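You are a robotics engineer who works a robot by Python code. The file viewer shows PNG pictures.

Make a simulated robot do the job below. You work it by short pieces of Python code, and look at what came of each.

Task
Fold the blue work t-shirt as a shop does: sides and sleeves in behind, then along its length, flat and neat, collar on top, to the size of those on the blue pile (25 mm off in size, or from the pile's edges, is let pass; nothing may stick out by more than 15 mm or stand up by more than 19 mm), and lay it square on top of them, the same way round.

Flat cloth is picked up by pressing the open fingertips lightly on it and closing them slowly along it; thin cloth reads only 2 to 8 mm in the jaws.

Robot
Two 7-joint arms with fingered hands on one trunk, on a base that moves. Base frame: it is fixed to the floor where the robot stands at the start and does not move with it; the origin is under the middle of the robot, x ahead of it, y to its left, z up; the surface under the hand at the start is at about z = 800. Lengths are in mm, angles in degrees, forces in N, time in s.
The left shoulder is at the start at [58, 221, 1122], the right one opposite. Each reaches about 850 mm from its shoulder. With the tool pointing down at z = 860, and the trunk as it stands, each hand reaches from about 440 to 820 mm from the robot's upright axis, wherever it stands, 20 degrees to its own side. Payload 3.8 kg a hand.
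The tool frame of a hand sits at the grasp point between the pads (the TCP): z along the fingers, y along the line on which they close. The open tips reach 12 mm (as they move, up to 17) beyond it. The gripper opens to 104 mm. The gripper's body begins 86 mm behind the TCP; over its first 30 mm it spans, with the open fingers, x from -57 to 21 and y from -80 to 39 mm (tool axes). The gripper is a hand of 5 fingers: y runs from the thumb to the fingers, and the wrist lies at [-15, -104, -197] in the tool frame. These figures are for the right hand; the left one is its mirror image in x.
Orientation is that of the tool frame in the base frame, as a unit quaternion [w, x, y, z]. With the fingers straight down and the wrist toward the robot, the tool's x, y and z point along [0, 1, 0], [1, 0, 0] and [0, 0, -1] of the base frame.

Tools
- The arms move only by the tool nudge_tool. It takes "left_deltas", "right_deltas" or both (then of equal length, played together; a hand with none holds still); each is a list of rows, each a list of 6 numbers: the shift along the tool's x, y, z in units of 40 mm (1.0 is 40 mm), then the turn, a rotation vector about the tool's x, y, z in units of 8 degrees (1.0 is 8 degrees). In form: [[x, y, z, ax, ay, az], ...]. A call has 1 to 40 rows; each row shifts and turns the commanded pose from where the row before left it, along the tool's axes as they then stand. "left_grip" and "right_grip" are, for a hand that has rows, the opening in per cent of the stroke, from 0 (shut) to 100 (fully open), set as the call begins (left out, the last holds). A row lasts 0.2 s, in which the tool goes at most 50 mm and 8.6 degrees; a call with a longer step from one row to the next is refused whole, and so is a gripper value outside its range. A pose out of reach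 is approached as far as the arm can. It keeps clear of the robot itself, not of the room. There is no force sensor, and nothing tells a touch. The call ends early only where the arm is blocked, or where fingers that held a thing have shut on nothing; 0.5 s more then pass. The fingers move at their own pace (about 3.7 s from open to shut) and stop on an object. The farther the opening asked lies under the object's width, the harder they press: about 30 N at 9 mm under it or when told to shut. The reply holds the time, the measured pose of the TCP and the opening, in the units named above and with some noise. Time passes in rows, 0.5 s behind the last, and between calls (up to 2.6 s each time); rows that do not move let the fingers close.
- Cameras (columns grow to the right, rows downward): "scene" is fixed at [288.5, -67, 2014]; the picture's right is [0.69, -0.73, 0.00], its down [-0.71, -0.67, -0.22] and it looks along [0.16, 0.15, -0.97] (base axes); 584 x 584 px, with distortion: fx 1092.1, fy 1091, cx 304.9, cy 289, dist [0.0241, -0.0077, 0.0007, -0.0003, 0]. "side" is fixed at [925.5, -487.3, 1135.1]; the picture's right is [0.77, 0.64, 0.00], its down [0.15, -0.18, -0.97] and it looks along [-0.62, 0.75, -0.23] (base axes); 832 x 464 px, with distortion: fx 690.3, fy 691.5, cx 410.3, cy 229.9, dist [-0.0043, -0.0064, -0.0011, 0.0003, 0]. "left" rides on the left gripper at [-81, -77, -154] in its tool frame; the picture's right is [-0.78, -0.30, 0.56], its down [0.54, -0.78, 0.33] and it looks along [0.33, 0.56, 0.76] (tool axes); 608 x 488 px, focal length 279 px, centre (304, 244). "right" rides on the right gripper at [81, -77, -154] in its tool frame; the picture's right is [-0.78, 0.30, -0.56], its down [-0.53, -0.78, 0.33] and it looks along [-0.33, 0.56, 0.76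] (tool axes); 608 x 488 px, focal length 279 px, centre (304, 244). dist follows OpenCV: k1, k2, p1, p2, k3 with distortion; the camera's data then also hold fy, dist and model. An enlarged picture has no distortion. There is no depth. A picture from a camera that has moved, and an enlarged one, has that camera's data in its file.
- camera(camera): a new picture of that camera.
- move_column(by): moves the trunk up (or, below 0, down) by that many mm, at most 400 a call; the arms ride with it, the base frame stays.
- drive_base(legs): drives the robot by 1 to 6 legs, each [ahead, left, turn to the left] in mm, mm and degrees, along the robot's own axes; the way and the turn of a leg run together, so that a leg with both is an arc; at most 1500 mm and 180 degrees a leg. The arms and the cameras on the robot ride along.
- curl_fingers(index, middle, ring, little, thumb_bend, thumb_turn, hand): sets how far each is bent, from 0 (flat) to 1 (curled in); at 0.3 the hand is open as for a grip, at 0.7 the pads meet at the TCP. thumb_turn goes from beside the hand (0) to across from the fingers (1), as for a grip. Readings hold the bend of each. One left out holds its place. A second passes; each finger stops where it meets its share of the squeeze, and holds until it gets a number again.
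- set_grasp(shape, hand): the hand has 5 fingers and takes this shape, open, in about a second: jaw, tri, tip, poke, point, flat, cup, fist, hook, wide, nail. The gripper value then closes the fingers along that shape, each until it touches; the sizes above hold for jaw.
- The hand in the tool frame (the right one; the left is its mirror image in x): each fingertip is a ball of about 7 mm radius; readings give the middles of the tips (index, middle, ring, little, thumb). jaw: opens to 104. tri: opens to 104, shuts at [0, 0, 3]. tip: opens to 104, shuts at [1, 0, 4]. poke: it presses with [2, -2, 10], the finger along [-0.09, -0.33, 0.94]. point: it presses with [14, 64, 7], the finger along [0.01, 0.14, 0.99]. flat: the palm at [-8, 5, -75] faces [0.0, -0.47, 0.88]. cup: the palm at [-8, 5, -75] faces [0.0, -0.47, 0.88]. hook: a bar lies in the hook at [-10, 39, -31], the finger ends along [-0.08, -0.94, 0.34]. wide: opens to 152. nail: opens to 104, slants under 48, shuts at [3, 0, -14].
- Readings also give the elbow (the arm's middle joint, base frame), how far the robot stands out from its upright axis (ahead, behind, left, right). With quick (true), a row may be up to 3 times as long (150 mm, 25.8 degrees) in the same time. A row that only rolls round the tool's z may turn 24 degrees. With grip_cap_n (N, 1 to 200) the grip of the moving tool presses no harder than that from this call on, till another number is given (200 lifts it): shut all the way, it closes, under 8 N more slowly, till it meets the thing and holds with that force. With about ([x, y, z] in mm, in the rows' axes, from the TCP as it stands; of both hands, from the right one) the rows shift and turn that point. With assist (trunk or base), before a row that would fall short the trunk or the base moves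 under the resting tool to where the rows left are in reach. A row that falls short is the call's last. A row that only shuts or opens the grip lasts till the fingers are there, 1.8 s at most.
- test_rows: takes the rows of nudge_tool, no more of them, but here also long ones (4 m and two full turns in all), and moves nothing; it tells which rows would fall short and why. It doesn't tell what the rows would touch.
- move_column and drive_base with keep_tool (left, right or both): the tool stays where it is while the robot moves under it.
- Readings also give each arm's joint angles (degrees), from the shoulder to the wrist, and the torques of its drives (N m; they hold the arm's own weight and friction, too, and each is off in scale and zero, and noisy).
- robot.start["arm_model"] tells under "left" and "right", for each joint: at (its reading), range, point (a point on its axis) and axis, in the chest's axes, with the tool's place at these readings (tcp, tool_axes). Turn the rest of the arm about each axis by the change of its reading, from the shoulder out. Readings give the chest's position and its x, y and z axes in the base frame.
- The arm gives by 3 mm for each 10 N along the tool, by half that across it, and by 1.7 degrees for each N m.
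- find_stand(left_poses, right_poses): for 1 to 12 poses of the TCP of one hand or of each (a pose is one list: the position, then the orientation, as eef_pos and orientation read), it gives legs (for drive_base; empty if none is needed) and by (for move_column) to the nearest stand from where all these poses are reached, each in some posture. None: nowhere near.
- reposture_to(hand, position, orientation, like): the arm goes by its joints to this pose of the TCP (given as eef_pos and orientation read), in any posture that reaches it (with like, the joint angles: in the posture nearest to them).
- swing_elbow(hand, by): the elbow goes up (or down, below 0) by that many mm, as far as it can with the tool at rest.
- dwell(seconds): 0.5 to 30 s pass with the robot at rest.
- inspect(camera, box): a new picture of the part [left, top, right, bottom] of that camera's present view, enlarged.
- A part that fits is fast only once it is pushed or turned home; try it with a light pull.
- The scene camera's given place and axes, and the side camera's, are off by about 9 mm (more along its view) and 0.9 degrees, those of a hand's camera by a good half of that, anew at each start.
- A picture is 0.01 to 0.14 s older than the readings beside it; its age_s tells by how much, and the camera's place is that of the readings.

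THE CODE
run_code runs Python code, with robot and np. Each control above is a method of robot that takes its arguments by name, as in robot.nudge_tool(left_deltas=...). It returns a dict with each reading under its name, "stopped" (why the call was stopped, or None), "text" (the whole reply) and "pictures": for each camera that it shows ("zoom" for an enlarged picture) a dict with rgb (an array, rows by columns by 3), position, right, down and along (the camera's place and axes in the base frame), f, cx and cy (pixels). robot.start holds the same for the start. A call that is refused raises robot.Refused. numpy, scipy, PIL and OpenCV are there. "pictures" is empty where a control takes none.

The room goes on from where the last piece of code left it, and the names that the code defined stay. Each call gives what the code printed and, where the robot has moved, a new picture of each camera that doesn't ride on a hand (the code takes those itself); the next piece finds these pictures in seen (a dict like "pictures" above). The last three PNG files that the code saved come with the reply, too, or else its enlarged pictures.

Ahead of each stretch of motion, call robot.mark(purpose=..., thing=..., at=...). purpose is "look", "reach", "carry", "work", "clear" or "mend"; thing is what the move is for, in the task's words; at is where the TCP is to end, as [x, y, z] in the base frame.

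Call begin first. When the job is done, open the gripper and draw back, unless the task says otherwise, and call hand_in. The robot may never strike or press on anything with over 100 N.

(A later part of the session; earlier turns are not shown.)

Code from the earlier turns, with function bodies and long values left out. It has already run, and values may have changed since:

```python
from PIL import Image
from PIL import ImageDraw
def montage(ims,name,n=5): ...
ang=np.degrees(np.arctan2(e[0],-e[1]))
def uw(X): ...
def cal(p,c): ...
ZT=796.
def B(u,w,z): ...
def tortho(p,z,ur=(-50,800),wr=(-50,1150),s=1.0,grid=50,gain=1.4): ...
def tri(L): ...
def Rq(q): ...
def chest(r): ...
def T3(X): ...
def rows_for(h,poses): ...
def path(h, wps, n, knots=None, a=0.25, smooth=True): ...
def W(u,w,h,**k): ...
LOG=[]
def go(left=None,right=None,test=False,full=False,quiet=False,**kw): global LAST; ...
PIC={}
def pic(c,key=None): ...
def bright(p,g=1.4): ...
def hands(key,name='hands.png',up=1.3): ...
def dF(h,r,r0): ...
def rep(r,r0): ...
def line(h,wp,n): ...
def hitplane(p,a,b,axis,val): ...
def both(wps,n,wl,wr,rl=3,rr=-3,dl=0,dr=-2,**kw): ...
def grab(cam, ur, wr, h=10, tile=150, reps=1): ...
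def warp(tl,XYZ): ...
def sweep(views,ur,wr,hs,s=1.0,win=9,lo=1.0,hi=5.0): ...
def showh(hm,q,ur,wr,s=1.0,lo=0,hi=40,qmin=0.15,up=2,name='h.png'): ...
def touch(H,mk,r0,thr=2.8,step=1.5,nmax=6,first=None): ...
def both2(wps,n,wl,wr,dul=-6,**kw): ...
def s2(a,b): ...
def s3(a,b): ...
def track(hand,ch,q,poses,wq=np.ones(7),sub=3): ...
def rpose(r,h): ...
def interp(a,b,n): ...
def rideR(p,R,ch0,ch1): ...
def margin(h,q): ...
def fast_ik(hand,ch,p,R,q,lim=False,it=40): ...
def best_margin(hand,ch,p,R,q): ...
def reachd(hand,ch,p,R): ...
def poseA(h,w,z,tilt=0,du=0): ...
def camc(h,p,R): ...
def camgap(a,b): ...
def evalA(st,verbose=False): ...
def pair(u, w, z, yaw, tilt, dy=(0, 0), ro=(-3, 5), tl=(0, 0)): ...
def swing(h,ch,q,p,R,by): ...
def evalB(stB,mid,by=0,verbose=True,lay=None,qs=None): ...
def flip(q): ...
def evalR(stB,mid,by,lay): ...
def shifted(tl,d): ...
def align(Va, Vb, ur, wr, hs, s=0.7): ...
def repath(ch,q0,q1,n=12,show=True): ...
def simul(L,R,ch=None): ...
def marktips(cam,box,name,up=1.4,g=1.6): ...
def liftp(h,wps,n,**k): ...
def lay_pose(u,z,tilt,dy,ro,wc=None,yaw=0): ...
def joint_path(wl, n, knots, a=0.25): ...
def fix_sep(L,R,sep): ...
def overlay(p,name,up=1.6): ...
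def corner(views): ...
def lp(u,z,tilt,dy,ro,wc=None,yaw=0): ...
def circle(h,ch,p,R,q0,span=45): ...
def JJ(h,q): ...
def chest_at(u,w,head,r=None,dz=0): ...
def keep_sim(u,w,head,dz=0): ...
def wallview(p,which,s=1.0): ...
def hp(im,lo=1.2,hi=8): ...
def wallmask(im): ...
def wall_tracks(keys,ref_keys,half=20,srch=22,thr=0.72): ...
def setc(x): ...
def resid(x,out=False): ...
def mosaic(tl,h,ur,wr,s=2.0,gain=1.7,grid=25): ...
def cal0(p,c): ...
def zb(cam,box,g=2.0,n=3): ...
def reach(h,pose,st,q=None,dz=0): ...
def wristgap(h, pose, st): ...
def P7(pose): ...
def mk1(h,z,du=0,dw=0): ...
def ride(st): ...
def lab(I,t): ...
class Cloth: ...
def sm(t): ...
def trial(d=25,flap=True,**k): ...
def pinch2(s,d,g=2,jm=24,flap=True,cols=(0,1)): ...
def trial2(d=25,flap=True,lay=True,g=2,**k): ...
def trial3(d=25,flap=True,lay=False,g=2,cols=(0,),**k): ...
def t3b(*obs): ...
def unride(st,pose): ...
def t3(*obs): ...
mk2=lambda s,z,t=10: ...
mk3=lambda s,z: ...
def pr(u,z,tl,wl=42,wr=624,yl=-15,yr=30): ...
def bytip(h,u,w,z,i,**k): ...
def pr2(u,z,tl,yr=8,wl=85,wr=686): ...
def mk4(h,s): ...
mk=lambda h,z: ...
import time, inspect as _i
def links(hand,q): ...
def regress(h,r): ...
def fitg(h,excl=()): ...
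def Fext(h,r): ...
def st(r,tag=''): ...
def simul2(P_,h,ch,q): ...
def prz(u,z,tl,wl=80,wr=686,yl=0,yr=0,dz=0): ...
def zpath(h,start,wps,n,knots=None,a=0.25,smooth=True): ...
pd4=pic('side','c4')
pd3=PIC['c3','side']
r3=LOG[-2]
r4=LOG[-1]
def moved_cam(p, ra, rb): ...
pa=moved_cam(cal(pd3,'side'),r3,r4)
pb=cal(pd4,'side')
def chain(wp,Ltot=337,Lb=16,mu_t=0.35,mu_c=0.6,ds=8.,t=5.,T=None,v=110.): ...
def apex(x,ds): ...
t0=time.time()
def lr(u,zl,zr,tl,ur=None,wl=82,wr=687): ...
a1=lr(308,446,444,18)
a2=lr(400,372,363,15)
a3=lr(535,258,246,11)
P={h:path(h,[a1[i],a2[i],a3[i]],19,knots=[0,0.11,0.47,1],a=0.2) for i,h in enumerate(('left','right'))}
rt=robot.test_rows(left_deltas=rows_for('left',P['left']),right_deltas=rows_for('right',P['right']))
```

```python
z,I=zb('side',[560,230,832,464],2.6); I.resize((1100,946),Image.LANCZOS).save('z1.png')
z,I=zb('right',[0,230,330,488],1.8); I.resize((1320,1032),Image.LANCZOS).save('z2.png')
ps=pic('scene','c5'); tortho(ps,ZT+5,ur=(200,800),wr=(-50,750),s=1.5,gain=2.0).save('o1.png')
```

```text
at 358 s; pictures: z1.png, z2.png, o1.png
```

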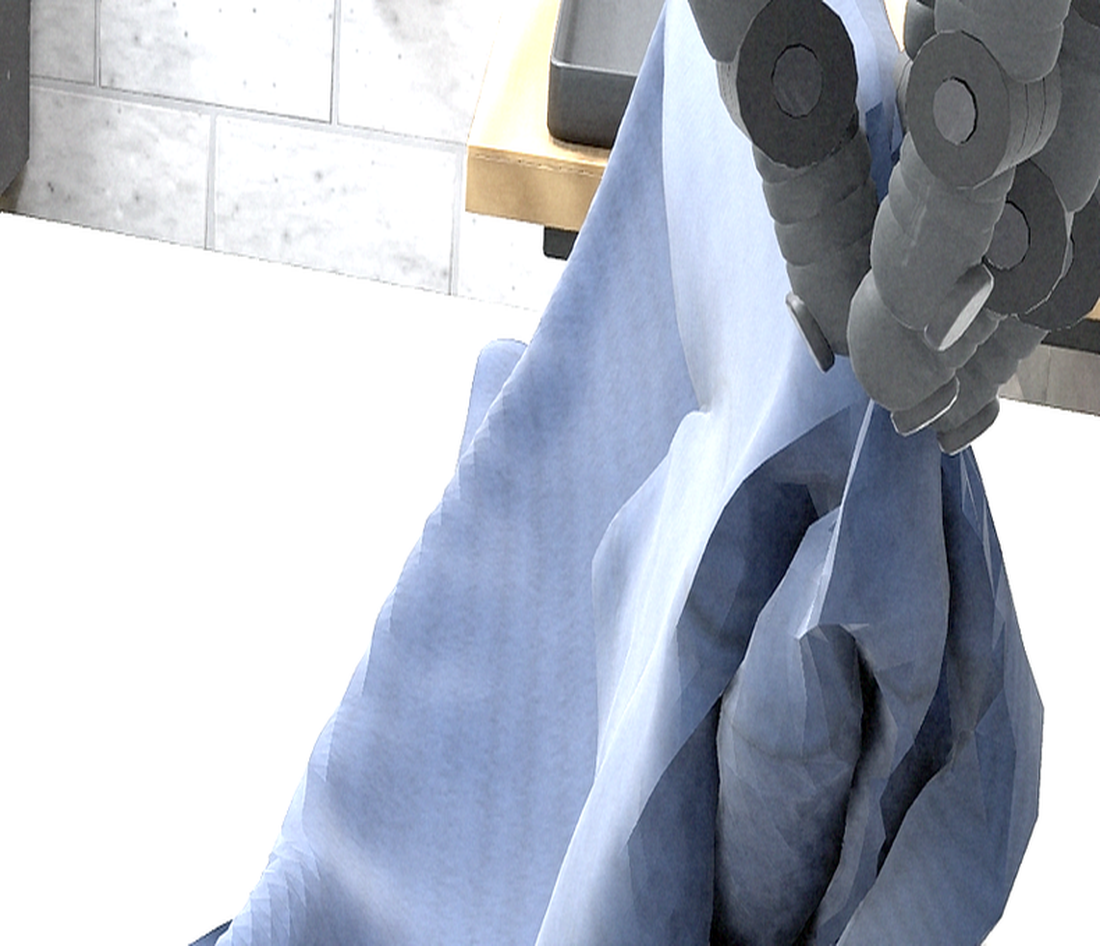

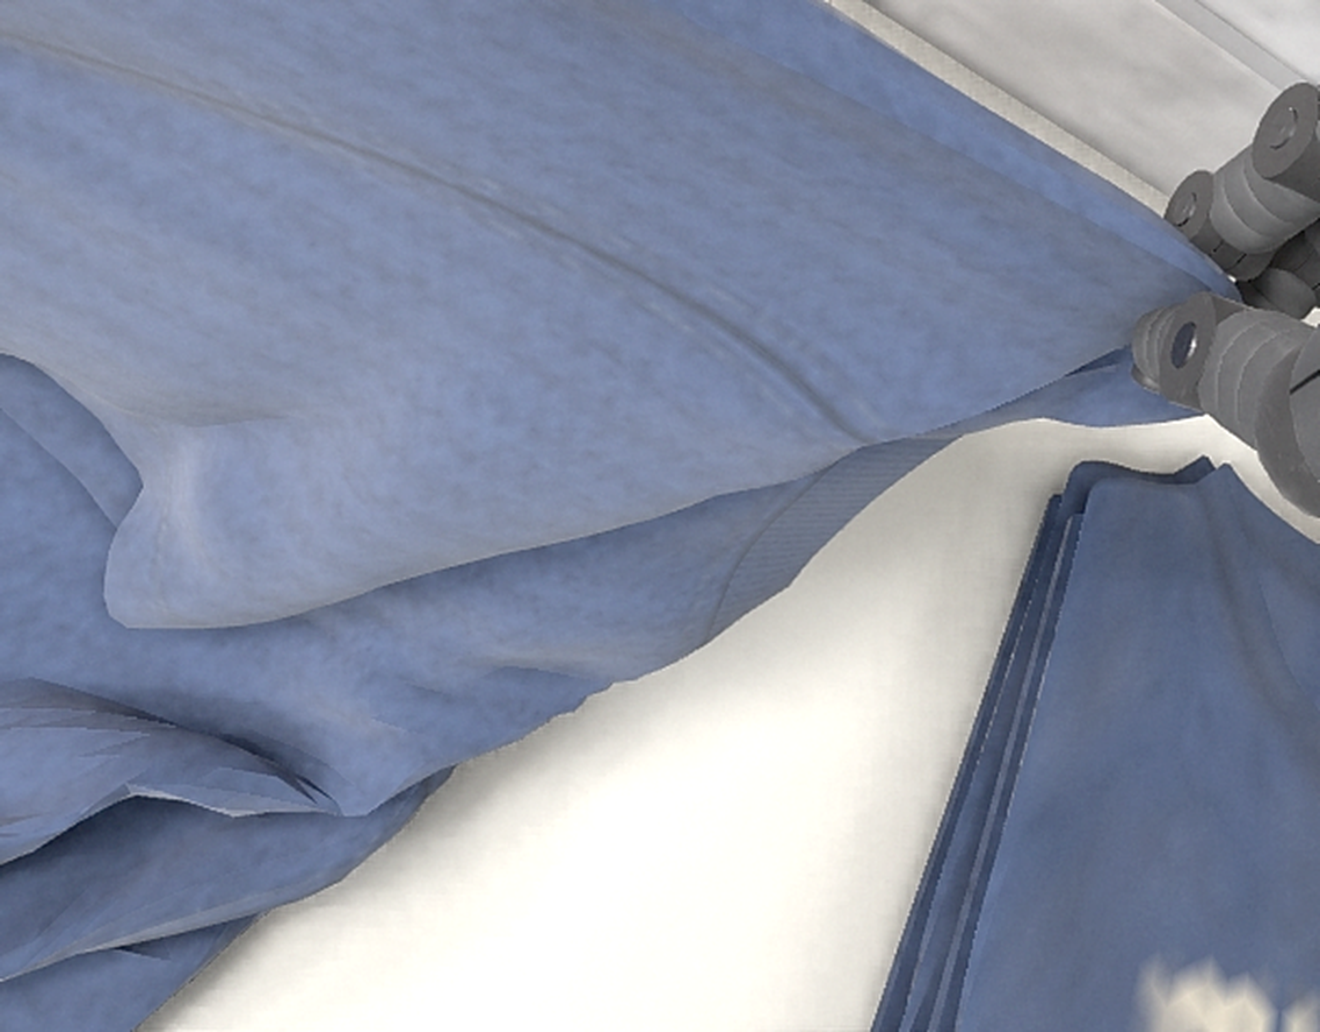

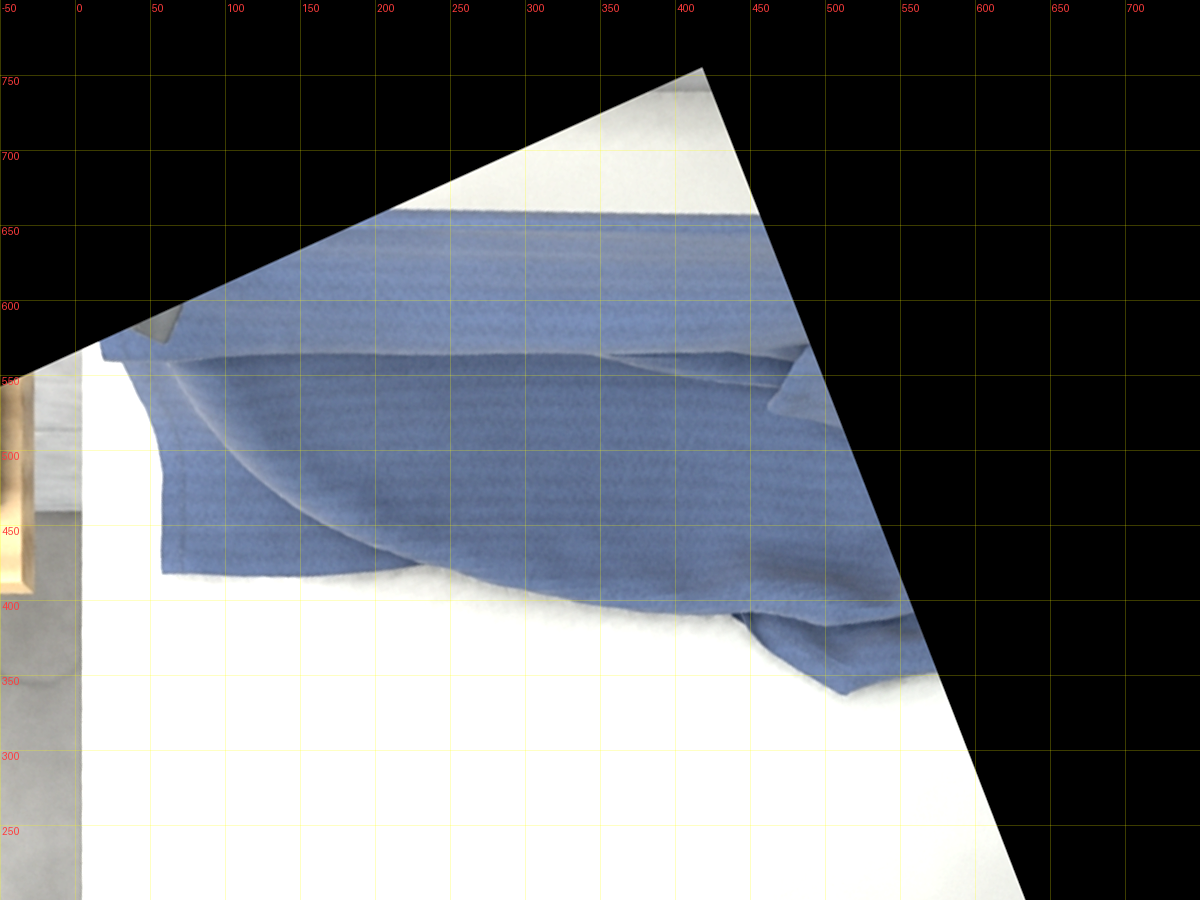

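```python
b0=lr(555,238,219,10); b1=lr(452,135,116,6); b2=lr(352,35,24,1,ur=360); b3=lr(335,33,23,0,ur=345)
P={}
for i,h in enumerate(('left','right')):
    P[h]=line(h,b0[i],2)+zpath(h,b0[i],[b1[i],b2[i],b3[i]],16,knots=[0,0.47,0.94,1],a=0.15,smooth=False)
simul(P['left'],P['right'])
rt=robot.test_rows(left_deltas=rows_for('left',P['left']),right_deltas=rows_for('right',P['right'])); print(rt['text'][:100])
if 'every row is in reach' in rt['text']:
    r=go(P['left'],P['right']); st(r)
    hands('c6')
    ps=pic('scene','c6'); tortho(ps,ZT+10,ur=(150,700),wr=(-50,750),s=1.5,gain=2.0).save('o1.png')
```

```text
left max err 0.1 min margin 29 end q [ 59.  69. -62. 115.  47. -60.  52.] elbow [ -28. -142.  258.] max elbow w -26
right max err 1.8 min margin 8 end q [-48. 111.  33. 108.  59. -34.  56.] elbow [-21. 832. 373.] max elbow w 832
every row is in reach
left fingertips at the last pose, as now bent (base frame): [[490.0, 307.0, 82
t 361.6 stopped None base [-188.5  342.1] -0.1 chest z 1132.8
left [335.1  81.6  32.9] w=0.0 elbow [ -29. -142.  257.] err [ 0.1 -0.4 -0.1] rot [-0.3  0.1 -0.1]
right [345.6 686.6  32.5] w=0.0 elbow [ -7. 814. 417.] err [ 0.6 -0.4  9.5] rot [-0.3 -0.1  0.2]
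 t 361.6 stop None | l [335.1  81.6  32.9] err [ 0. -0. -0.] F [ 1.3  2.2 -1.2] w 0.0 | r [345.6 686.6  32.5] err [ 1. -0. 10.] F [ 1.1 -1.1 -0. ] w 0.0
at 362 s; pictures: scene, side, hands.png, o1.png
```

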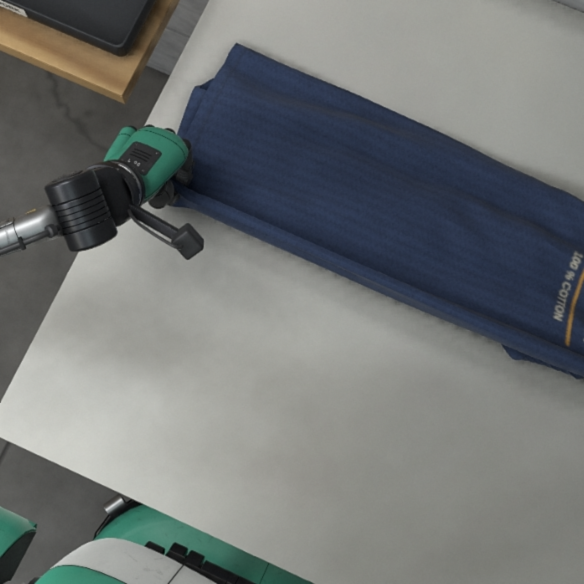

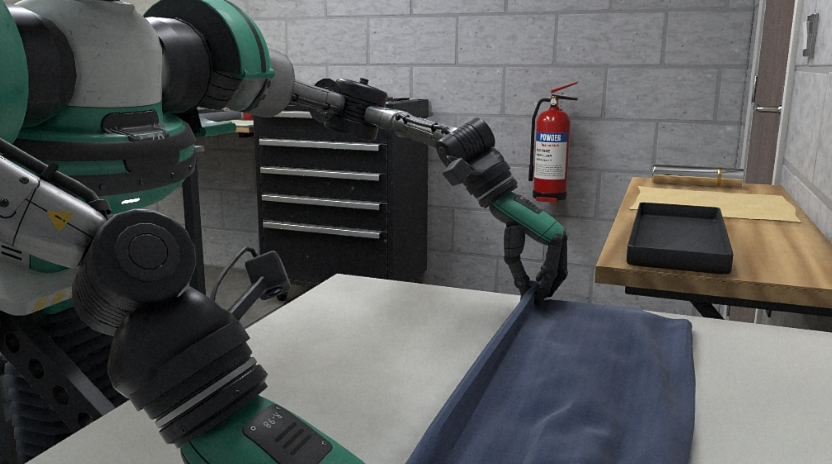

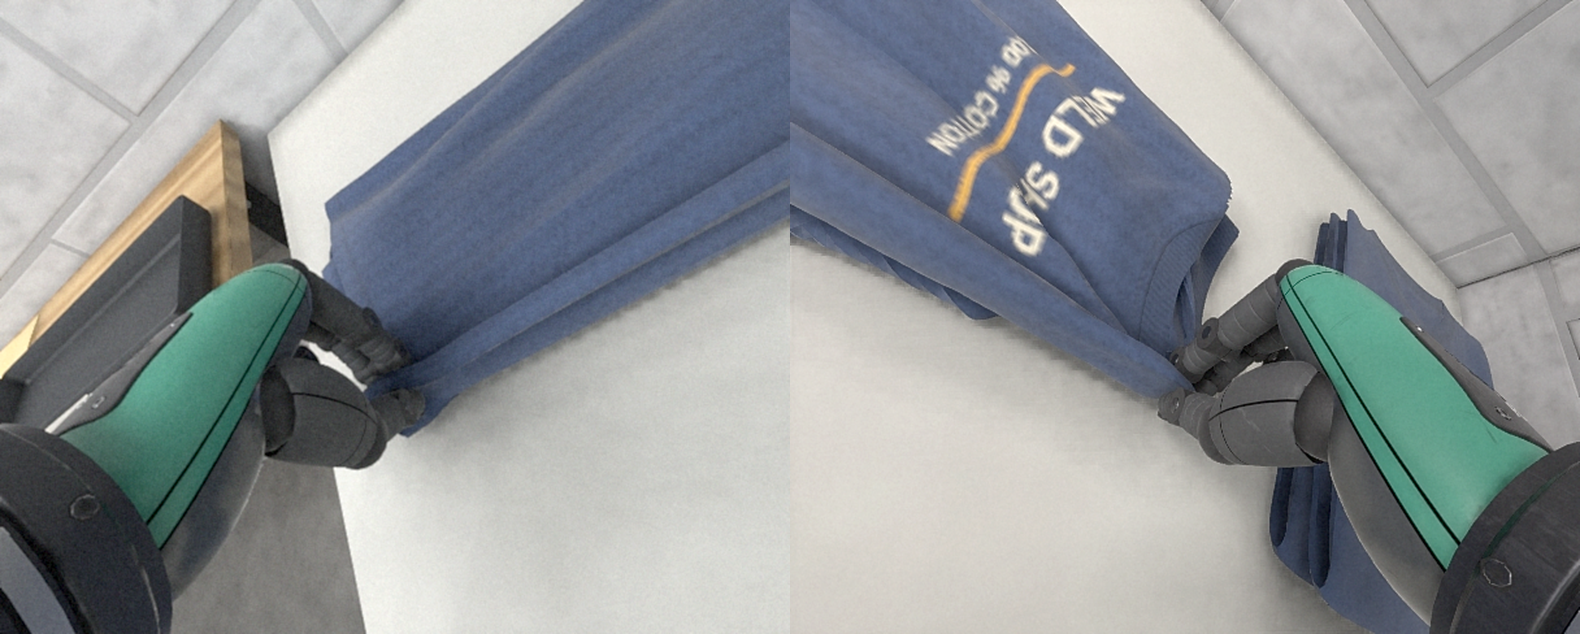

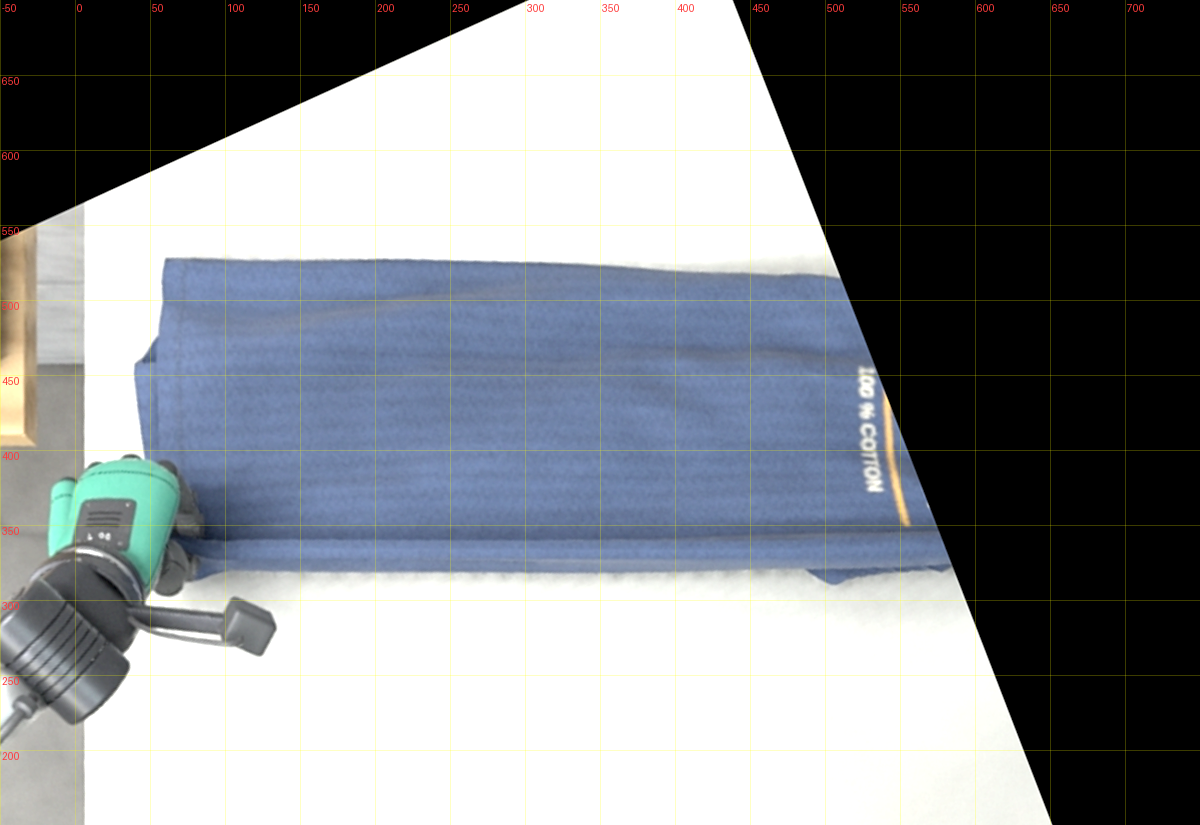

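```python
z,I=zb('right',[120,40,420,330],1.9); I.resize((1200,1160),Image.LANCZOS).save('z1.png')
pr_=cal(PIC['c6','right'],'right')
tortho(pr_,ZT+22,ur=(250,600),wr=(450,820),s=2.8,gain=1.8,grid=25).save('o2.png')
z,I=zb('side',[380,260,720,464],2.0); I.resize((1360,816),Image.LANCZOS).save('z2.png')
```

```text
at 362 s; pictures: z1.png, o2.png, z2.png
```

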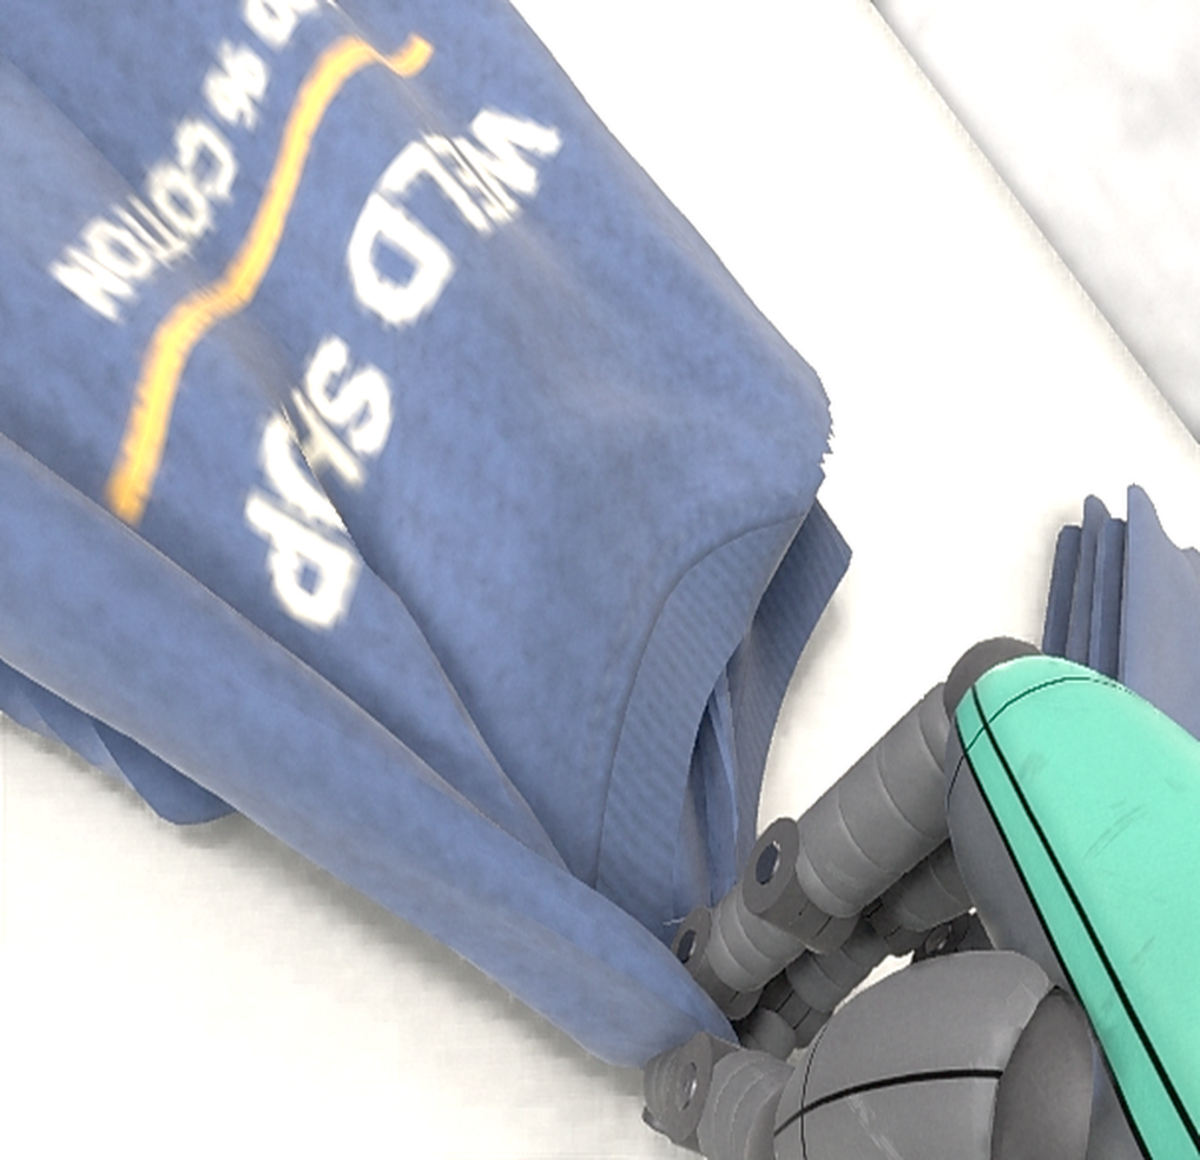

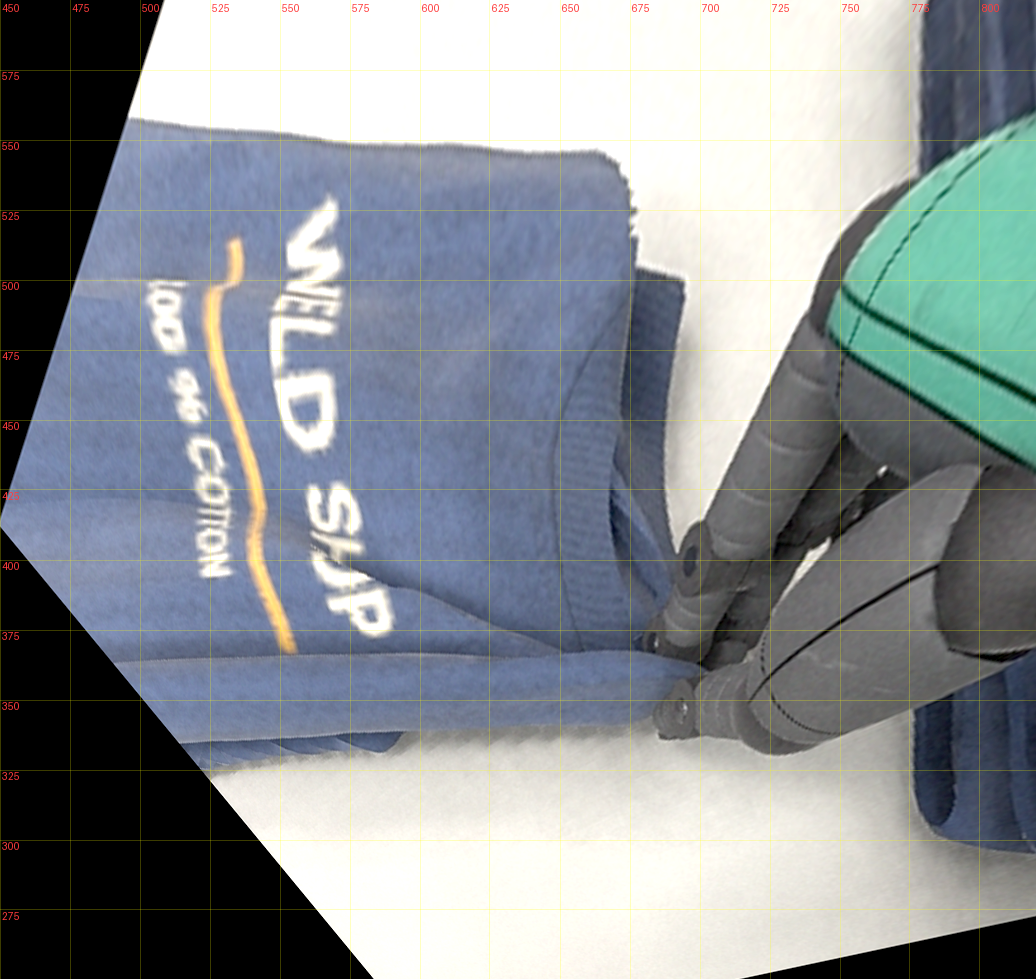

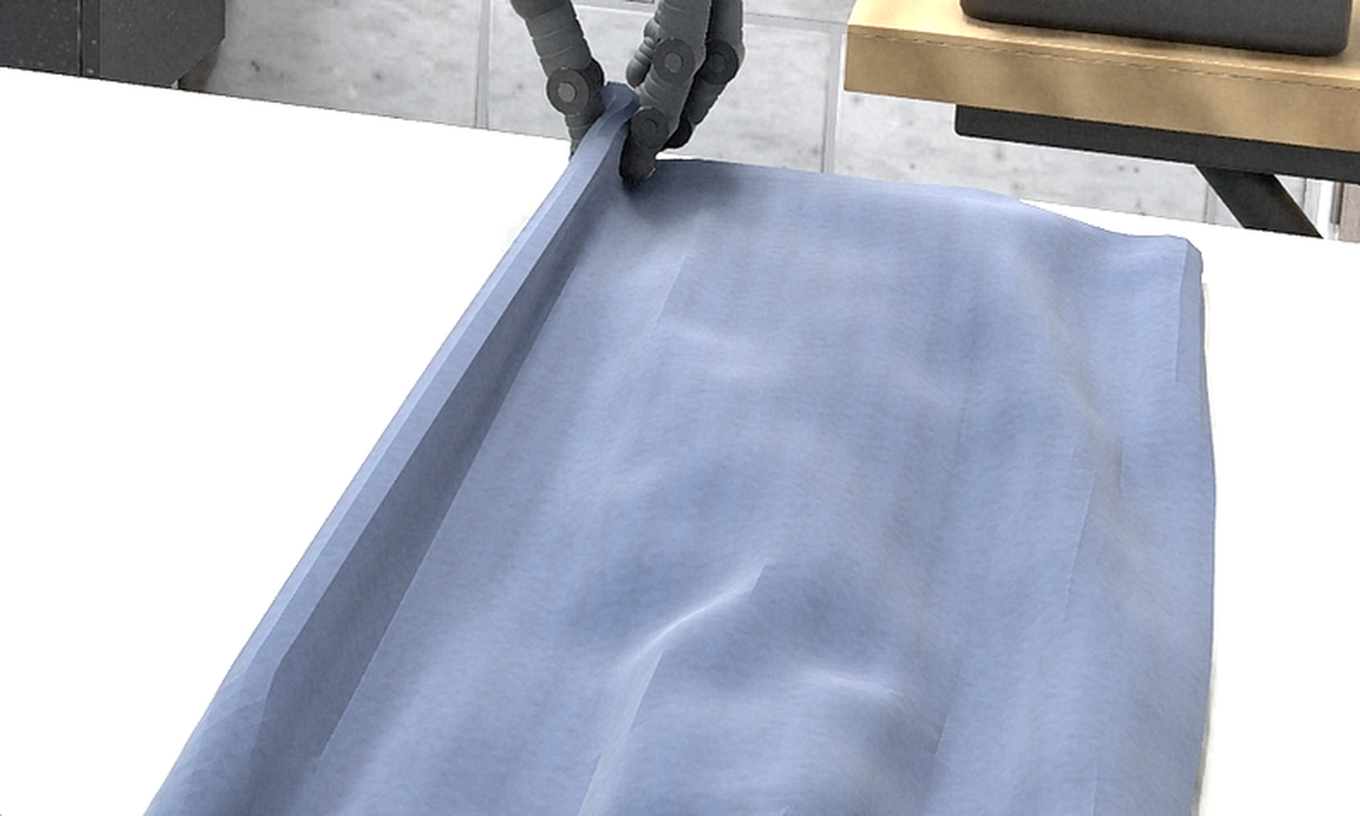

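```python
def ypr(r,h):
    R_=Rq(r[h+'_orientation']); y=R_[:,1]; z=R_[:,2]
    yaw=np.degrees(np.arctan2(y[1],y[0]))-ang; return round(yaw), round(np.degrees(np.arccos(-z[2])))
for i,r_ in enumerate(LOG):
    print(i,r_['t'],uw(r_['robot x, y, heading'][:2]).round(),round(r_['robot x, y, heading'][2]-ang),*[f"| {T3(np.array(r_[h+'_eef_pos'])).round()} {ypr(r_,h)} w{r_[h+'_gripper_width']:.0f} F{Fext(h,r_)[2]:.0f}" for h in ('left','right')])
print(list(PIC.keys()))
```

```text
(0, 28) w0 F-2 | [579. 639.  44.] (20, 28) w2 F-1
85 246.5 [-190.  333.] 0 | [591.  53.  63.] (0, 24) w64 F-0 | [591. 640.  63.] (14, 24) w65 F-0
86 248.7 [-190.  333.] 0 | [477.  79. 100.] (0, 2) w68 F-1 | [469. 680. 106.] (0, 2) w69 F0
87 250.8 [-190.  333.] 0 | [509.  84.  31.] (0, 2) w68 F0 | [556. 672.  32.] (15, 15) w69 F-1
88 251.2 [-190.  333.] 0 | [509.  84.  31.] (0, 2) w68 F-1 | [557. 672.  29.] (15, 15) w69 F-0
89 251.9 [-190.  333.] 0 | [509.  84.  31.] (0, 2) w68 F-0 | [556. 673.  27.] (15, 15) w69 F-0
90 252.5 [-190.  333.] 0 | [509.  84.  31.] (0, 2) w68 F0 | [556. 673.  27.] (15, 15) w69 F2
91 254.5 [-190.  333.] 0 | [509.  84.  31.] (0, 2) w68 F-0 | [519. 692.  36.] (12, 27) w67 F2
92 257.4 [-190.  333.] 0 | [513.  84.  20.] (0, 2) w68 F-0 | [525. 689.  18.] (16, 2) w69 F-0
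93 257.9 [-190.  333.] 0 | [513.  84.  18.] (0, 2) w68 F0 | [525. 689.  18.] (16, 2) w69 F-0
94 259.2 [-190.  333.] 0 | [513.  85.  18.] (0, 2) w69 F2 | [524. 689.  18.] (16, 2) w69 F-0
95 259.6 [-190.  333.] 0 | [513.  84.  17.] (0, 2) w68 F3 | [524. 689.  18.] (16, 2) w69 F-1
96 260.8 [-190.  333.] 0 | [513.  84.  17.] (0, 2) w68 F4 | [522. 680.  17.] (25, 1) w69 F-1
97 263.9 [-190.  333.] 0 | [513.  84.  17.] (0, 2) w10 F3 | [522. 681.  16.] (25, 1) w6 F1
98 265.4 [-190.  333.] 0 | [513.  84.  18.] (0, 2) w0 F3 | [522. 681.  16.] (25, 1) w0 F1
99 268.2 [-190.  333.] 0 | [438.  83. 125.] (0, 5) w0 F-0 | [443. 686. 126.] (14, 5) w0 F-0
100 271.0 [-190.  333.] 0 | [290.  84. 269.] (0, 8) w0 F1 | [293. 686. 268.] (8, 8) w0 F-1
101 274.8 [-190.  333.] 0 | [424.  80. 145.] (0, 12) w0 F0 | [426. 692. 146.] (6, 12) w0 F0
102 277.9 [-190.  333.] 0 | [547.  80.  63.] (0, 18) w0 F-1 | [549. 690.  62.] (4, 18) w0 F-0
103 279.5 [-190.  333.] 0 | [559.  83.  29.] (0, 18) w0 F-0 | [561. 687.  29.] (4, 18) w0 F1
104 282.1 [-190.  333.] 0 | [587.  84.  71.] (0, 15) w60 F-0 | [590. 687.  71.] (4, 15) w61 F-0
105 284.7 [-190.  333.] 0 | [339.  74.  96.] (0, 2) w67 F-0 | [329. 680. 116.] (-6, 0) w69 F0
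106 286.6 [-190.  333.] 0 | [355.  76.  24.] (0, 2) w67 F-1 | [330. 689.  24.] (-17, 1) w69 F-2
107 287.3 [-190.  333.] 0 | [356.  76.  18.] (0, 2) w67 F3 | [331. 689.  19.] (-17, 1) w69 F4
108 287.9 [-190.  333.] 0 | [356.  76.  18.] (0, 2) w67 F4 | [331. 689.  19.] (-17, 1) w69 F3
109 289.9 [-190.  333.] 0 | [377.  76.  17.] (0, 2) w14 F1 | [351. 689.  18.] (-17, 1) w12 F3
110 291.8 [-190.  333.] 0 | [379.  77.  18.] (0, 2) w2 F2 | [353. 688.  19.] (-17, 2) w0 F4
111 294.1 [-189.  333.] 0 | [415.  73.  69.] (0, 3) w0 F-0 | [399. 687.  71.] (-13, 2) w0 F-1
112 297.7 [-190.  333.] 0 | [382.  79.  31.] (0, 2) w0 F-1 | [334. 682.  73.] (-12, 1) w72 F0
113 299.1 [-190.  333.] 0 | [382.  79.  31.] (0, 2) w0 F-0 | [333. 678.  25.] (-9, 2) w60 F-1
114 299.8 [-190.  333.] 0 | [382.  79.  31.] (0, 2) w0 F1 | [334. 678.  19.] (-9, 2) w60 F5
115 302.6 [-190.  333.] 0 | [382.  79.  31.] (0, 2) w0 F0 | [338. 678.  19.] (-9, 2) w6 F3
116 304.0 [-190.  333.] 0 | [381.  79.  31.] (0, 2) w0 F0 | [340. 678.  19.] (-9, 2) w0 F3
117 306.3 [-190.  333.] 0 | [419.  75.  75.] (0, 3) w0 F-0 | [383. 682.  60.] (-6, 1) w0 F-23
118 308.5 [-190.  333.] 0 | [389.  80.  37.] (0, 2) w0 F-1 | [351. 680.  37.] (-8, 2) w0 F-1
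119 309.6 [-190.  333.] 0 | [389.  80.  37.] (0, 2) w0 F-0 | [339. 685.  56.] (-8, 2) w0 F-2
120 310.6 [-190.  333.] 0 | [389.  80.  37.] (0, 2) w0 F-0 | [339. 685.  65.] (-8, 2) w0 F-5
121 311.3 [-190.  333.] 0 | [390.  80.  37.] (0, 2) w0 F-1 | [339. 686.  72.] (-8, 2) w0 F-10
122 312.1 [-190.  333.] 0 | [390.  81.  37.] (0, 2) w0 F-1 | [339. 686.  76.] (-8, 2) w0 F-20
123 312.9 [-190.  333.] 0 | [391.  81.  37.] (0, 2) w0 F-1 | [340. 686.  80.] (-8, 2) w0 F-27
124 313.9 [-190.  333.] 0 | [391.  81.  37.] (0, 2) w0 F-0 | [339. 686.  84.] (-8, 2) w0 F-33
125 314.9 [-190.  333.] 0 | [391.  81.  36.] (0, 2) w0 F0 | [339. 686.  88.] (-8, 2) w0 F-35
126 315.8 [-190.  333.] 0 | [391.  82.  36.] (0, 2) w0 F-0 | [339. 685. 104.] (-8, 2) w0 F-37
127 318.4 [-190.  333.] 0 | [389.  80.  37.] (0, 2) w0 F-2 | [300. 684.  51.] (-8, 2) w0 F-1
128 319.3 [-190.  333.] 0 | [389.  80.  36.] (0, 2) w0 F-1 | [281. 683.  58.] (-8, 3) w0 F-4
129 320.3 [-190.  333.] 0 | [390.  81.  36.] (0, 2) w0 F0 | [269. 684.  58.] (-8, 3) w0 F-4
130 321.1 [-190.  333.] 0 | [392.  81.  35.] (0, 2) w0 F-0 | [256. 684.  56.] (-8, 3) w0 F-8
131 322.1 [-190.  333.] 0 | [392.  81.  35.] (0, 2) w0 F-0 | [244. 684.  56.] (-8, 3) w0 F-8
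132 323.3 [-190.  333.] 0 | [352.  82.  35.] (0, 2) w0 F-1 | [223. 684.  53.] (-8, 3) w0 F-9
133 324.3 [-190.  333.] 0 | [322.  81.  36.] (0, 2) w0 F-0 | [203. 684.  53.] (-8, 3) w0 F-9
134 330.7 [-399.  268.] -11 | [328.  92.  34.] (-1, 2) w0 F-0 | [197. 692.  49.] (-9, 3) w0 F-9
135 333.7 [-399.  268.] -11 | [224.  98.  37.] (-5, 2) w0 F-0 | [ 75. 688.  52.] (-9, 3) w0 F-9
136 338.1 [-399.  268.] -11 | [122. 121.  40.] (-11, 2) w0 F-1 | [-59. 695.  47.] (-5, 1) w0 F-8
137 339.3 [-399.  268.] -11 | [ 98. 126.  42.] (-13, 2) w0 F-1 | [-98. 696.  48.] (-5, 3) w0 F-1
138 342.3 [-399.  268.] -11 | [107. 123. 172.] (-12, 6) w0 F0 | [-76. 696. 176.] (-6, 3) w0 F-1
139 345.3 [-399.  268.] -11 | [154. 109. 473.] (-11, 20) w0 F-0 | [ 42. 702. 481.] (-11, 20) w0 F-0
140 350.7 [-188.  342.] 0 | [320.  83. 473.] (0, 20) w0 F0 | [324. 687. 482.] (0, 20) w0 F-1
141 357.1 [-189.  342.] 0 | [535.  82. 258.] (0, 11) w0 F-1 | [535. 687. 255.] (0, 11) w0 F0
142 361.6 [-189.  342.] 0 | [335.  82.  33.] (0, 2) w0 F-1 | [346. 687.  32.] (0, 0) w0 F-0
[('a', 'left'), ('a', 'right'), ('b', 'left'), ('b', 'right'), ('c', 'left'), ('c', 'right'), ('d', 'left'), ('d', 'right'), ('d', 'scene'), ('d', 'side'), ('e', 'left'), ('e', 'right'), ('e', 'scene'), ('e', 'side'), ('f', 'left'), ('f', 'right'), ('f', 'scene'), ('f', 'side'), ('g', 'side'), ('g', 'scene'), ('h', 'side'), ('h', 'scene'), ('h', 'left'), ('h', 'right'), ('i', 'side'), ('i', 'scene'), ('i', 'left'), ('i', 'right'), ('j', 'side'), ('j', 'scene'), ('j', 'left'), ('j', 'right'), ('k', 'left'), ('k', 'right'), ('l', 'scene'), ('m', 'side'), ('m', 'scene'), ('m', 'left'), ('m', 'right'), ('n', 'side'), ('n', 'scene'), ('o', 'side'), ('o', 'scene'), ('p', 'side'), ('p', 'scene'), ('p', 'left'), ('p', 'right'), ('q', 'side'), ('q', 'scene'),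 ('q', 'left'), ('q', 'right'), ('r', 'side'), ('r', 'scene'), ('s', 'side'), ('s', 'scene'), ('s', 'left'), ('s', 'right'), ('t', 'side'), ('t', 'scene'), ('t', 'left'), ('t', 'right'), ('u', 'left'), ('u', 'right'), ('u', 'scene'), ('v', 'left'), ('v', 'right'), ('w', 'scene'), ('x', 'left'), ('x', 'right'), ('x', 'side'), ('x', 'scene'), ('y', 'left'), ('y', 'right'), ('y', 'side'), ('y', 'scene'), ('z', 'left'), ('z', 'right'), ('z', 'side'), ('z2', 'left'), ('z2', 'right'), ('A', 'left'), ('A', 'right'), ('c1', 'left'), ('c1', 'right'), ('c2', 'left'), ('c2', 'right'), ('c3', 'left'), ('c3', 'right'), ('z3', 'left'), ('z3', 'right'), ('c4', 'left'), ('c4', 'right'), ('c5', 'left'), ('c5', 'right'), ('c6', 'left'), ('c6', 'right'), ('c7', 'left'), ('c7', 'right'), ('c8', 'left'), ('c8', 'right'), ('c9', 'left'), ('c9', 'right'), ('c10', 'left'), ('c10', 'right'), ('c11', 'left'), ('c11', 'right'), ('c12', 'left'), ('c12', 'right'), ('c12b', 'right'), ('c13', 'left'), ('c13', 'right'), ('c14', 'left'), ('c14', 'right'), ('c15', 'left'), ('c15', 'right'), ('c16', 'left'), ('c16', 'right'), ('c17', 'left'), ('c17', 'right'), ('c18', 'left'), ('c18', 'right'), ('cur', 'left'), ('cur', 'right'), ('d1', 'left'), ('d1', 'right'), ('d2', 'left'), ('d2', 'right'), ('d3', 'left'), ('d3', 'right'), ('d4', 'left'), ('d4', 'right'), ('d5', 'left'), ('d5', 'right'), ('d6', 'left'), ('d6', 'right'), ('d7', 'left'), ('d7', 'right'), ('e1', 'left'), ('e1', 'right'), ('e2', 'left'), ('e2', 'right'), ('e3', 'left'), ('e3', 'right'), ('e4', 'left'), ('e4', 'right'), ('e5', 'left'), ('e5', 'right'), ('c0', 'scene'), ('c0', 'side'), ('c0', 'left'), ('c0', 'right'), ('c3', 'side'), ('c4', 'side'), ('c4', 'scene'), ('c5', 'scene'), ('c6', 'scene')]
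at 362 s; pictures: none, as the robot has not moved
```

```python
def ln(i):
    r_=LOG[i]
    return f"{i} {r_['t']:.0f} "+" ".join(f"|{','.join(str(int(round(x))) for x in T3(np.array(r_[h+'_eef_pos'])))} y{ypr(r_,h)[0]} t{ypr(r_,h)[1]} w{r_[h+'_gripper_width']:.0f} F{Fext(h,r_)[2]:.0f}" for h in ('left','right'))
for i in range(0,86): print(ln(i))
ks=[k for k in PIC if k[1]=='scene']
ims=[]
for k in ks:
    I=bright(PIC[k],1.5).resize((360,360)); ImageDraw.Draw(I).text((5,5),k[0],fill=(255,0,0)); ims.append(I)
montage(ims,'m1.png',5)
```

```text
0 6 |499,49,44 y0 t4 w69 F-0 |499,656,46 y0 t4 w69 F-0
1 7 |502,49,23 y0 t3 w69 F-1 |502,657,24 y0 t3 w69 F-1
2 8 |502,48,21 y0 t3 w69 F-0 |503,656,22 y0 t3 w69 F-0
3 8 |502,49,19 y0 t3 w69 F0 |502,656,19 y0 t3 w69 F1
4 9 |502,49,18 y0 t3 w67 F1 |502,652,19 y0 t3 w69 F2
5 10 |502,49,18 y0 t3 w67 F4 |502,652,18 y0 t3 w69 F4
6 11 |486,49,17 y0 t3 w19 F2 |486,651,18 y0 t3 w20 F3
7 14 |484,49,18 y0 t3 w3 F3 |484,652,19 y0 t3 w5 F4
8 16 |409,47,109 y0 t3 w0 F-0 |409,653,112 y0 t3 w2 F-0
9 18 |261,44,253 y0 t3 w0 F1 |261,658,253 y0 t3 w2 F-0
10 24 |369,42,149 y0 t8 w0 F0 |369,660,149 y0 t7 w1 F-0
11 26 |423,43,130 y0 t8 w0 F-0 |424,659,130 y0 t8 w1 F0
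12 29 |518,46,28 y0 t11 w0 F-0 |519,656,28 y0 t11 w1 F-0
13 31 |548,46,34 y0 t3 w52 F0 |549,656,34 y0 t3 w52 F0
14 33 |398,51,120 y0 t3 w60 F0 |399,652,120 y0 t3 w61 F-0
15 35 |270,54,25 y0 t3 w66 F-0 |275,654,26 y0 t3 w68 F0
16 36 |270,53,18 y0 t3 w66 F2 |280,658,19 y0 t3 w68 F4
17 37 |270,53,19 y0 t3 w73 F3 |280,658,19 y0 t3 w68 F4
18 39 |294,54,18 y0 t3 w17 F3 |303,659,18 y0 t3 w20 F1
19 41 |298,53,18 y0 t3 w4 F2 |307,658,20 y0 t3 w3 F3
20 45 |473,48,258 y0 t3 w3 F-0 |478,664,257 y0 t3 w0 F0
21 48 |538,46,244 y0 t3 w3 F-0 |544,665,244 y0 t3 w0 F-0
22 51 |378,47,164 y0 t5 w3 F-0 |383,664,164 y0 t5 w0 F-0
23 54 |260,50,36 y0 t9 w2 F-0 |266,660,36 y0 t9 w0 F-0
24 59 |533,46,300 y0 t12 w2 F0 |539,664,300 y0 t13 w0 F-0
25 63 |432,47,168 y0 t9 w2 F-0 |439,665,168 y0 t9 w0 F0
26 66 |302,51,35 y0 t11 w2 F-1 |310,660,35 y0 t10 w0 F-1
27 69 |269,51,35 y0 t4 w53 F-1 |276,660,36 y0 t4 w52 F-1
28 70 |251,52,22 y0 t3 w53 F-0 |259,656,23 y0 t3 w52 F0
29 71 |252,52,20 y0 t3 w53 F1 |260,656,21 y0 t3 w52 F5
30 74 |308,80,170 y-20 t0 w70 F1 |348,628,251 y0 t10 w68 F1
31 83 |515,349,55 y-89 t2 w70 F-0 |300,354,56 y-85 t4 w68 F-1
32 85 |511,349,30 y-89 t2 w70 F-0 |301,354,30 y-85 t4 w68 F-1
33 86 |511,349,22 y-89 t2 w70 F-0 |302,354,22 y-85 t4 w68 F-1
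34 87 |511,349,20 y-89 t2 w69 F1 |301,353,20 y-85 t4 w52 F2
35 88 |510,349,20 y-89 t2 w69 F4 |301,353,20 y-85 t4 w46 F3
36 89 |511,349,20 y-89 t2 w69 F4 |301,353,20 y-85 t4 w44 F4
37 90 |511,364,20 y-89 t2 w22 F3 |302,368,19 y-85 t4 w15 F4
38 92 |511,369,21 y-89 t2 w6 F4 |301,373,20 y-85 t4 w4 F4
39 96 |510,484,220 y-89 t26 w0 F-1 |296,489,219 y-85 t26 w1 F-1
40 104 |517,645,411 y-36 t46 w0 F-0 |462,852,409 y-25 t46 w0 F-1
41 118 |480,806,216 y-14 t21 w0 F-0 |480,1026,216 y-8 t20 w0 F0
42 122 |400,805,147 y-13 t15 w0 F-0 |400,1025,148 y-7 t15 w0 F-0
43 125 |312,805,80 y-13 t13 w0 F0 |312,1025,82 y-7 t11 w0 F-0
44 127 |298,808,73 y-13 t12 w0 F3 |298,1028,74 y-7 t10 w0 F0
45 129 |267,808,70 y-13 t8 w53 F1 |267,1029,71 y-7 t4 w52 F0
46 132 |400,720,205 y-25 t6 w52 F0 |400,1007,207 y8 t10 w52 F-1
47 135 |579,820,82 y-73 t44 w52 F-2 |576,1013,83 y38 t42 w52 F0
48 137 |579,819,68 y-73 t44 w52 F-2 |576,1013,68 y38 t42 w52 F-0
49 138 |579,819,62 y-73 t44 w53 F-0 |576,1013,63 y38 t42 w52 F0
50 139 |579,819,61 y-73 t44 w52 F2 |576,1013,60 y38 t42 w52 F1
51 140 |578,819,61 y-73 t44 w52 F0 |577,1013,60 y38 t42 w52 F3
52 141 |578,819,58 y-73 t46 w52 F2 |576,1013,57 y38 t43 w51 F3
53 146 |577,820,57 y-73 t46 w0 F1 |576,1013,57 y38 t43 w0 F1
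54 147 |563,819,99 y-70 t43 w0 F0 |561,1013,98 y37 t40 w0 F-1
55 150 |440,821,166 y-55 t14 w0 F-0 |440,1013,165 y10 t14 w0 F-0
56 157 |26,819,26 y-50 t8 w0 F1 |25,1009,26 y3 t11 w0 F1
57 161 |137,722,189 y-25 t5 w47 F0 |136,989,175 y6 t10 w48 F0
58 163 |86,790,149 y-45 t8 w47 F0 |69,999,88 y33 t24 w48 F1
59 165 |86,790,148 y-45 t8 w47 F0 |71,999,37 y33 t24 w48 F0
60 169 |86,790,148 y-45 t8 w47 F-0 |72,999,37 y33 t24 w0 F-1
61 171 |87,790,148 y-45 t8 w47 F-0 |-41,988,14 y18 t16 w0 F-1
62 175 |87,790,148 y-45 t8 w47 F-0 |-124,1021,-86 y5 t14 w40 F-1
63 177 |86,789,149 y-45 t8 w47 F-0 |-69,1007,52 y7 t21 w40 F-1
64 186 |314,557,165 y-52 t0 w56 F-0 |150,766,207 y6 t20 w67 F1
65 191 |479,787,86 y-68 t3 w56 F-0 |233,900,206 y-10 t20 w67 F-0
66 192 |475,786,53 y-68 t10 w56 F0 |233,900,206 y-10 t20 w67 F-0
67 193 |475,787,51 y-68 t10 w56 F2 |232,900,206 y-10 t20 w67 F-0
68 195 |475,788,54 y-68 t10 w14 F5 |232,900,207 y-10 t20 w67 F0
69 197 |467,755,50 y-68 t6 w24 F0 |232,900,206 y-10 t20 w67 F-0
70 198 |475,748,35 y-68 t19 w24 F-1 |232,900,206 y-10 t20 w67 F-0
71 200 |473,748,35 y-68 t17 w0 F0 |232,900,206 y-10 t20 w67 F-0
72 202 |480,726,100 y-66 t12 w0 F0 |232,900,206 y-10 t20 w67 F-0
73 204 |502,680,185 y-60 t15 w0 F-0 |232,900,206 y-10 t20 w67 F0
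74 210 |515,35,290 y-25 t20 w0 F-0 |178,560,125 y-14 t0 w67 F-1
75 214 |515,35,290 y-25 t20 w0 F0 |195,405,55 y76 t8 w37 F-1
76 215 |515,35,290 y-25 t20 w0 F-0 |204,400,23 y78 t7 w44 F-1
77 217 |515,35,290 y-25 t20 w0 F-0 |206,387,20 y78 t7 w10 F-0
78 218 |515,35,290 y-25 t20 w0 F-0 |207,386,24 y78 t7 w9 F-0
79 219 |515,35,290 y-25 t20 w0 F-0 |207,385,24 y78 t7 w3 F-0
80 221 |515,35,290 y-25 t20 w0 F-0 |205,409,110 y70 t8 w2 F-0
81 227 |239,69,640 y-15 t38 w0 F0 |240,639,640 y35 t38 w2 F-1
82 233 |170,55,425 y-18 t23 w0 F0 |169,636,425 y32 t23 w2 F-0
83 241 |509,56,113 y-2 t30 w0 F-0 |509,637,113 y20 t30 w2 F-1
84 244 |579,53,43 y0 t28 w0 F-2 |579,639,44 y20 t28 w2 F-1
85 246 |591,53,63 y0 t24 w64 F-0 |591,640,63 y14 t24 w65 F-0
at 362 s; pictures: m1.png
```

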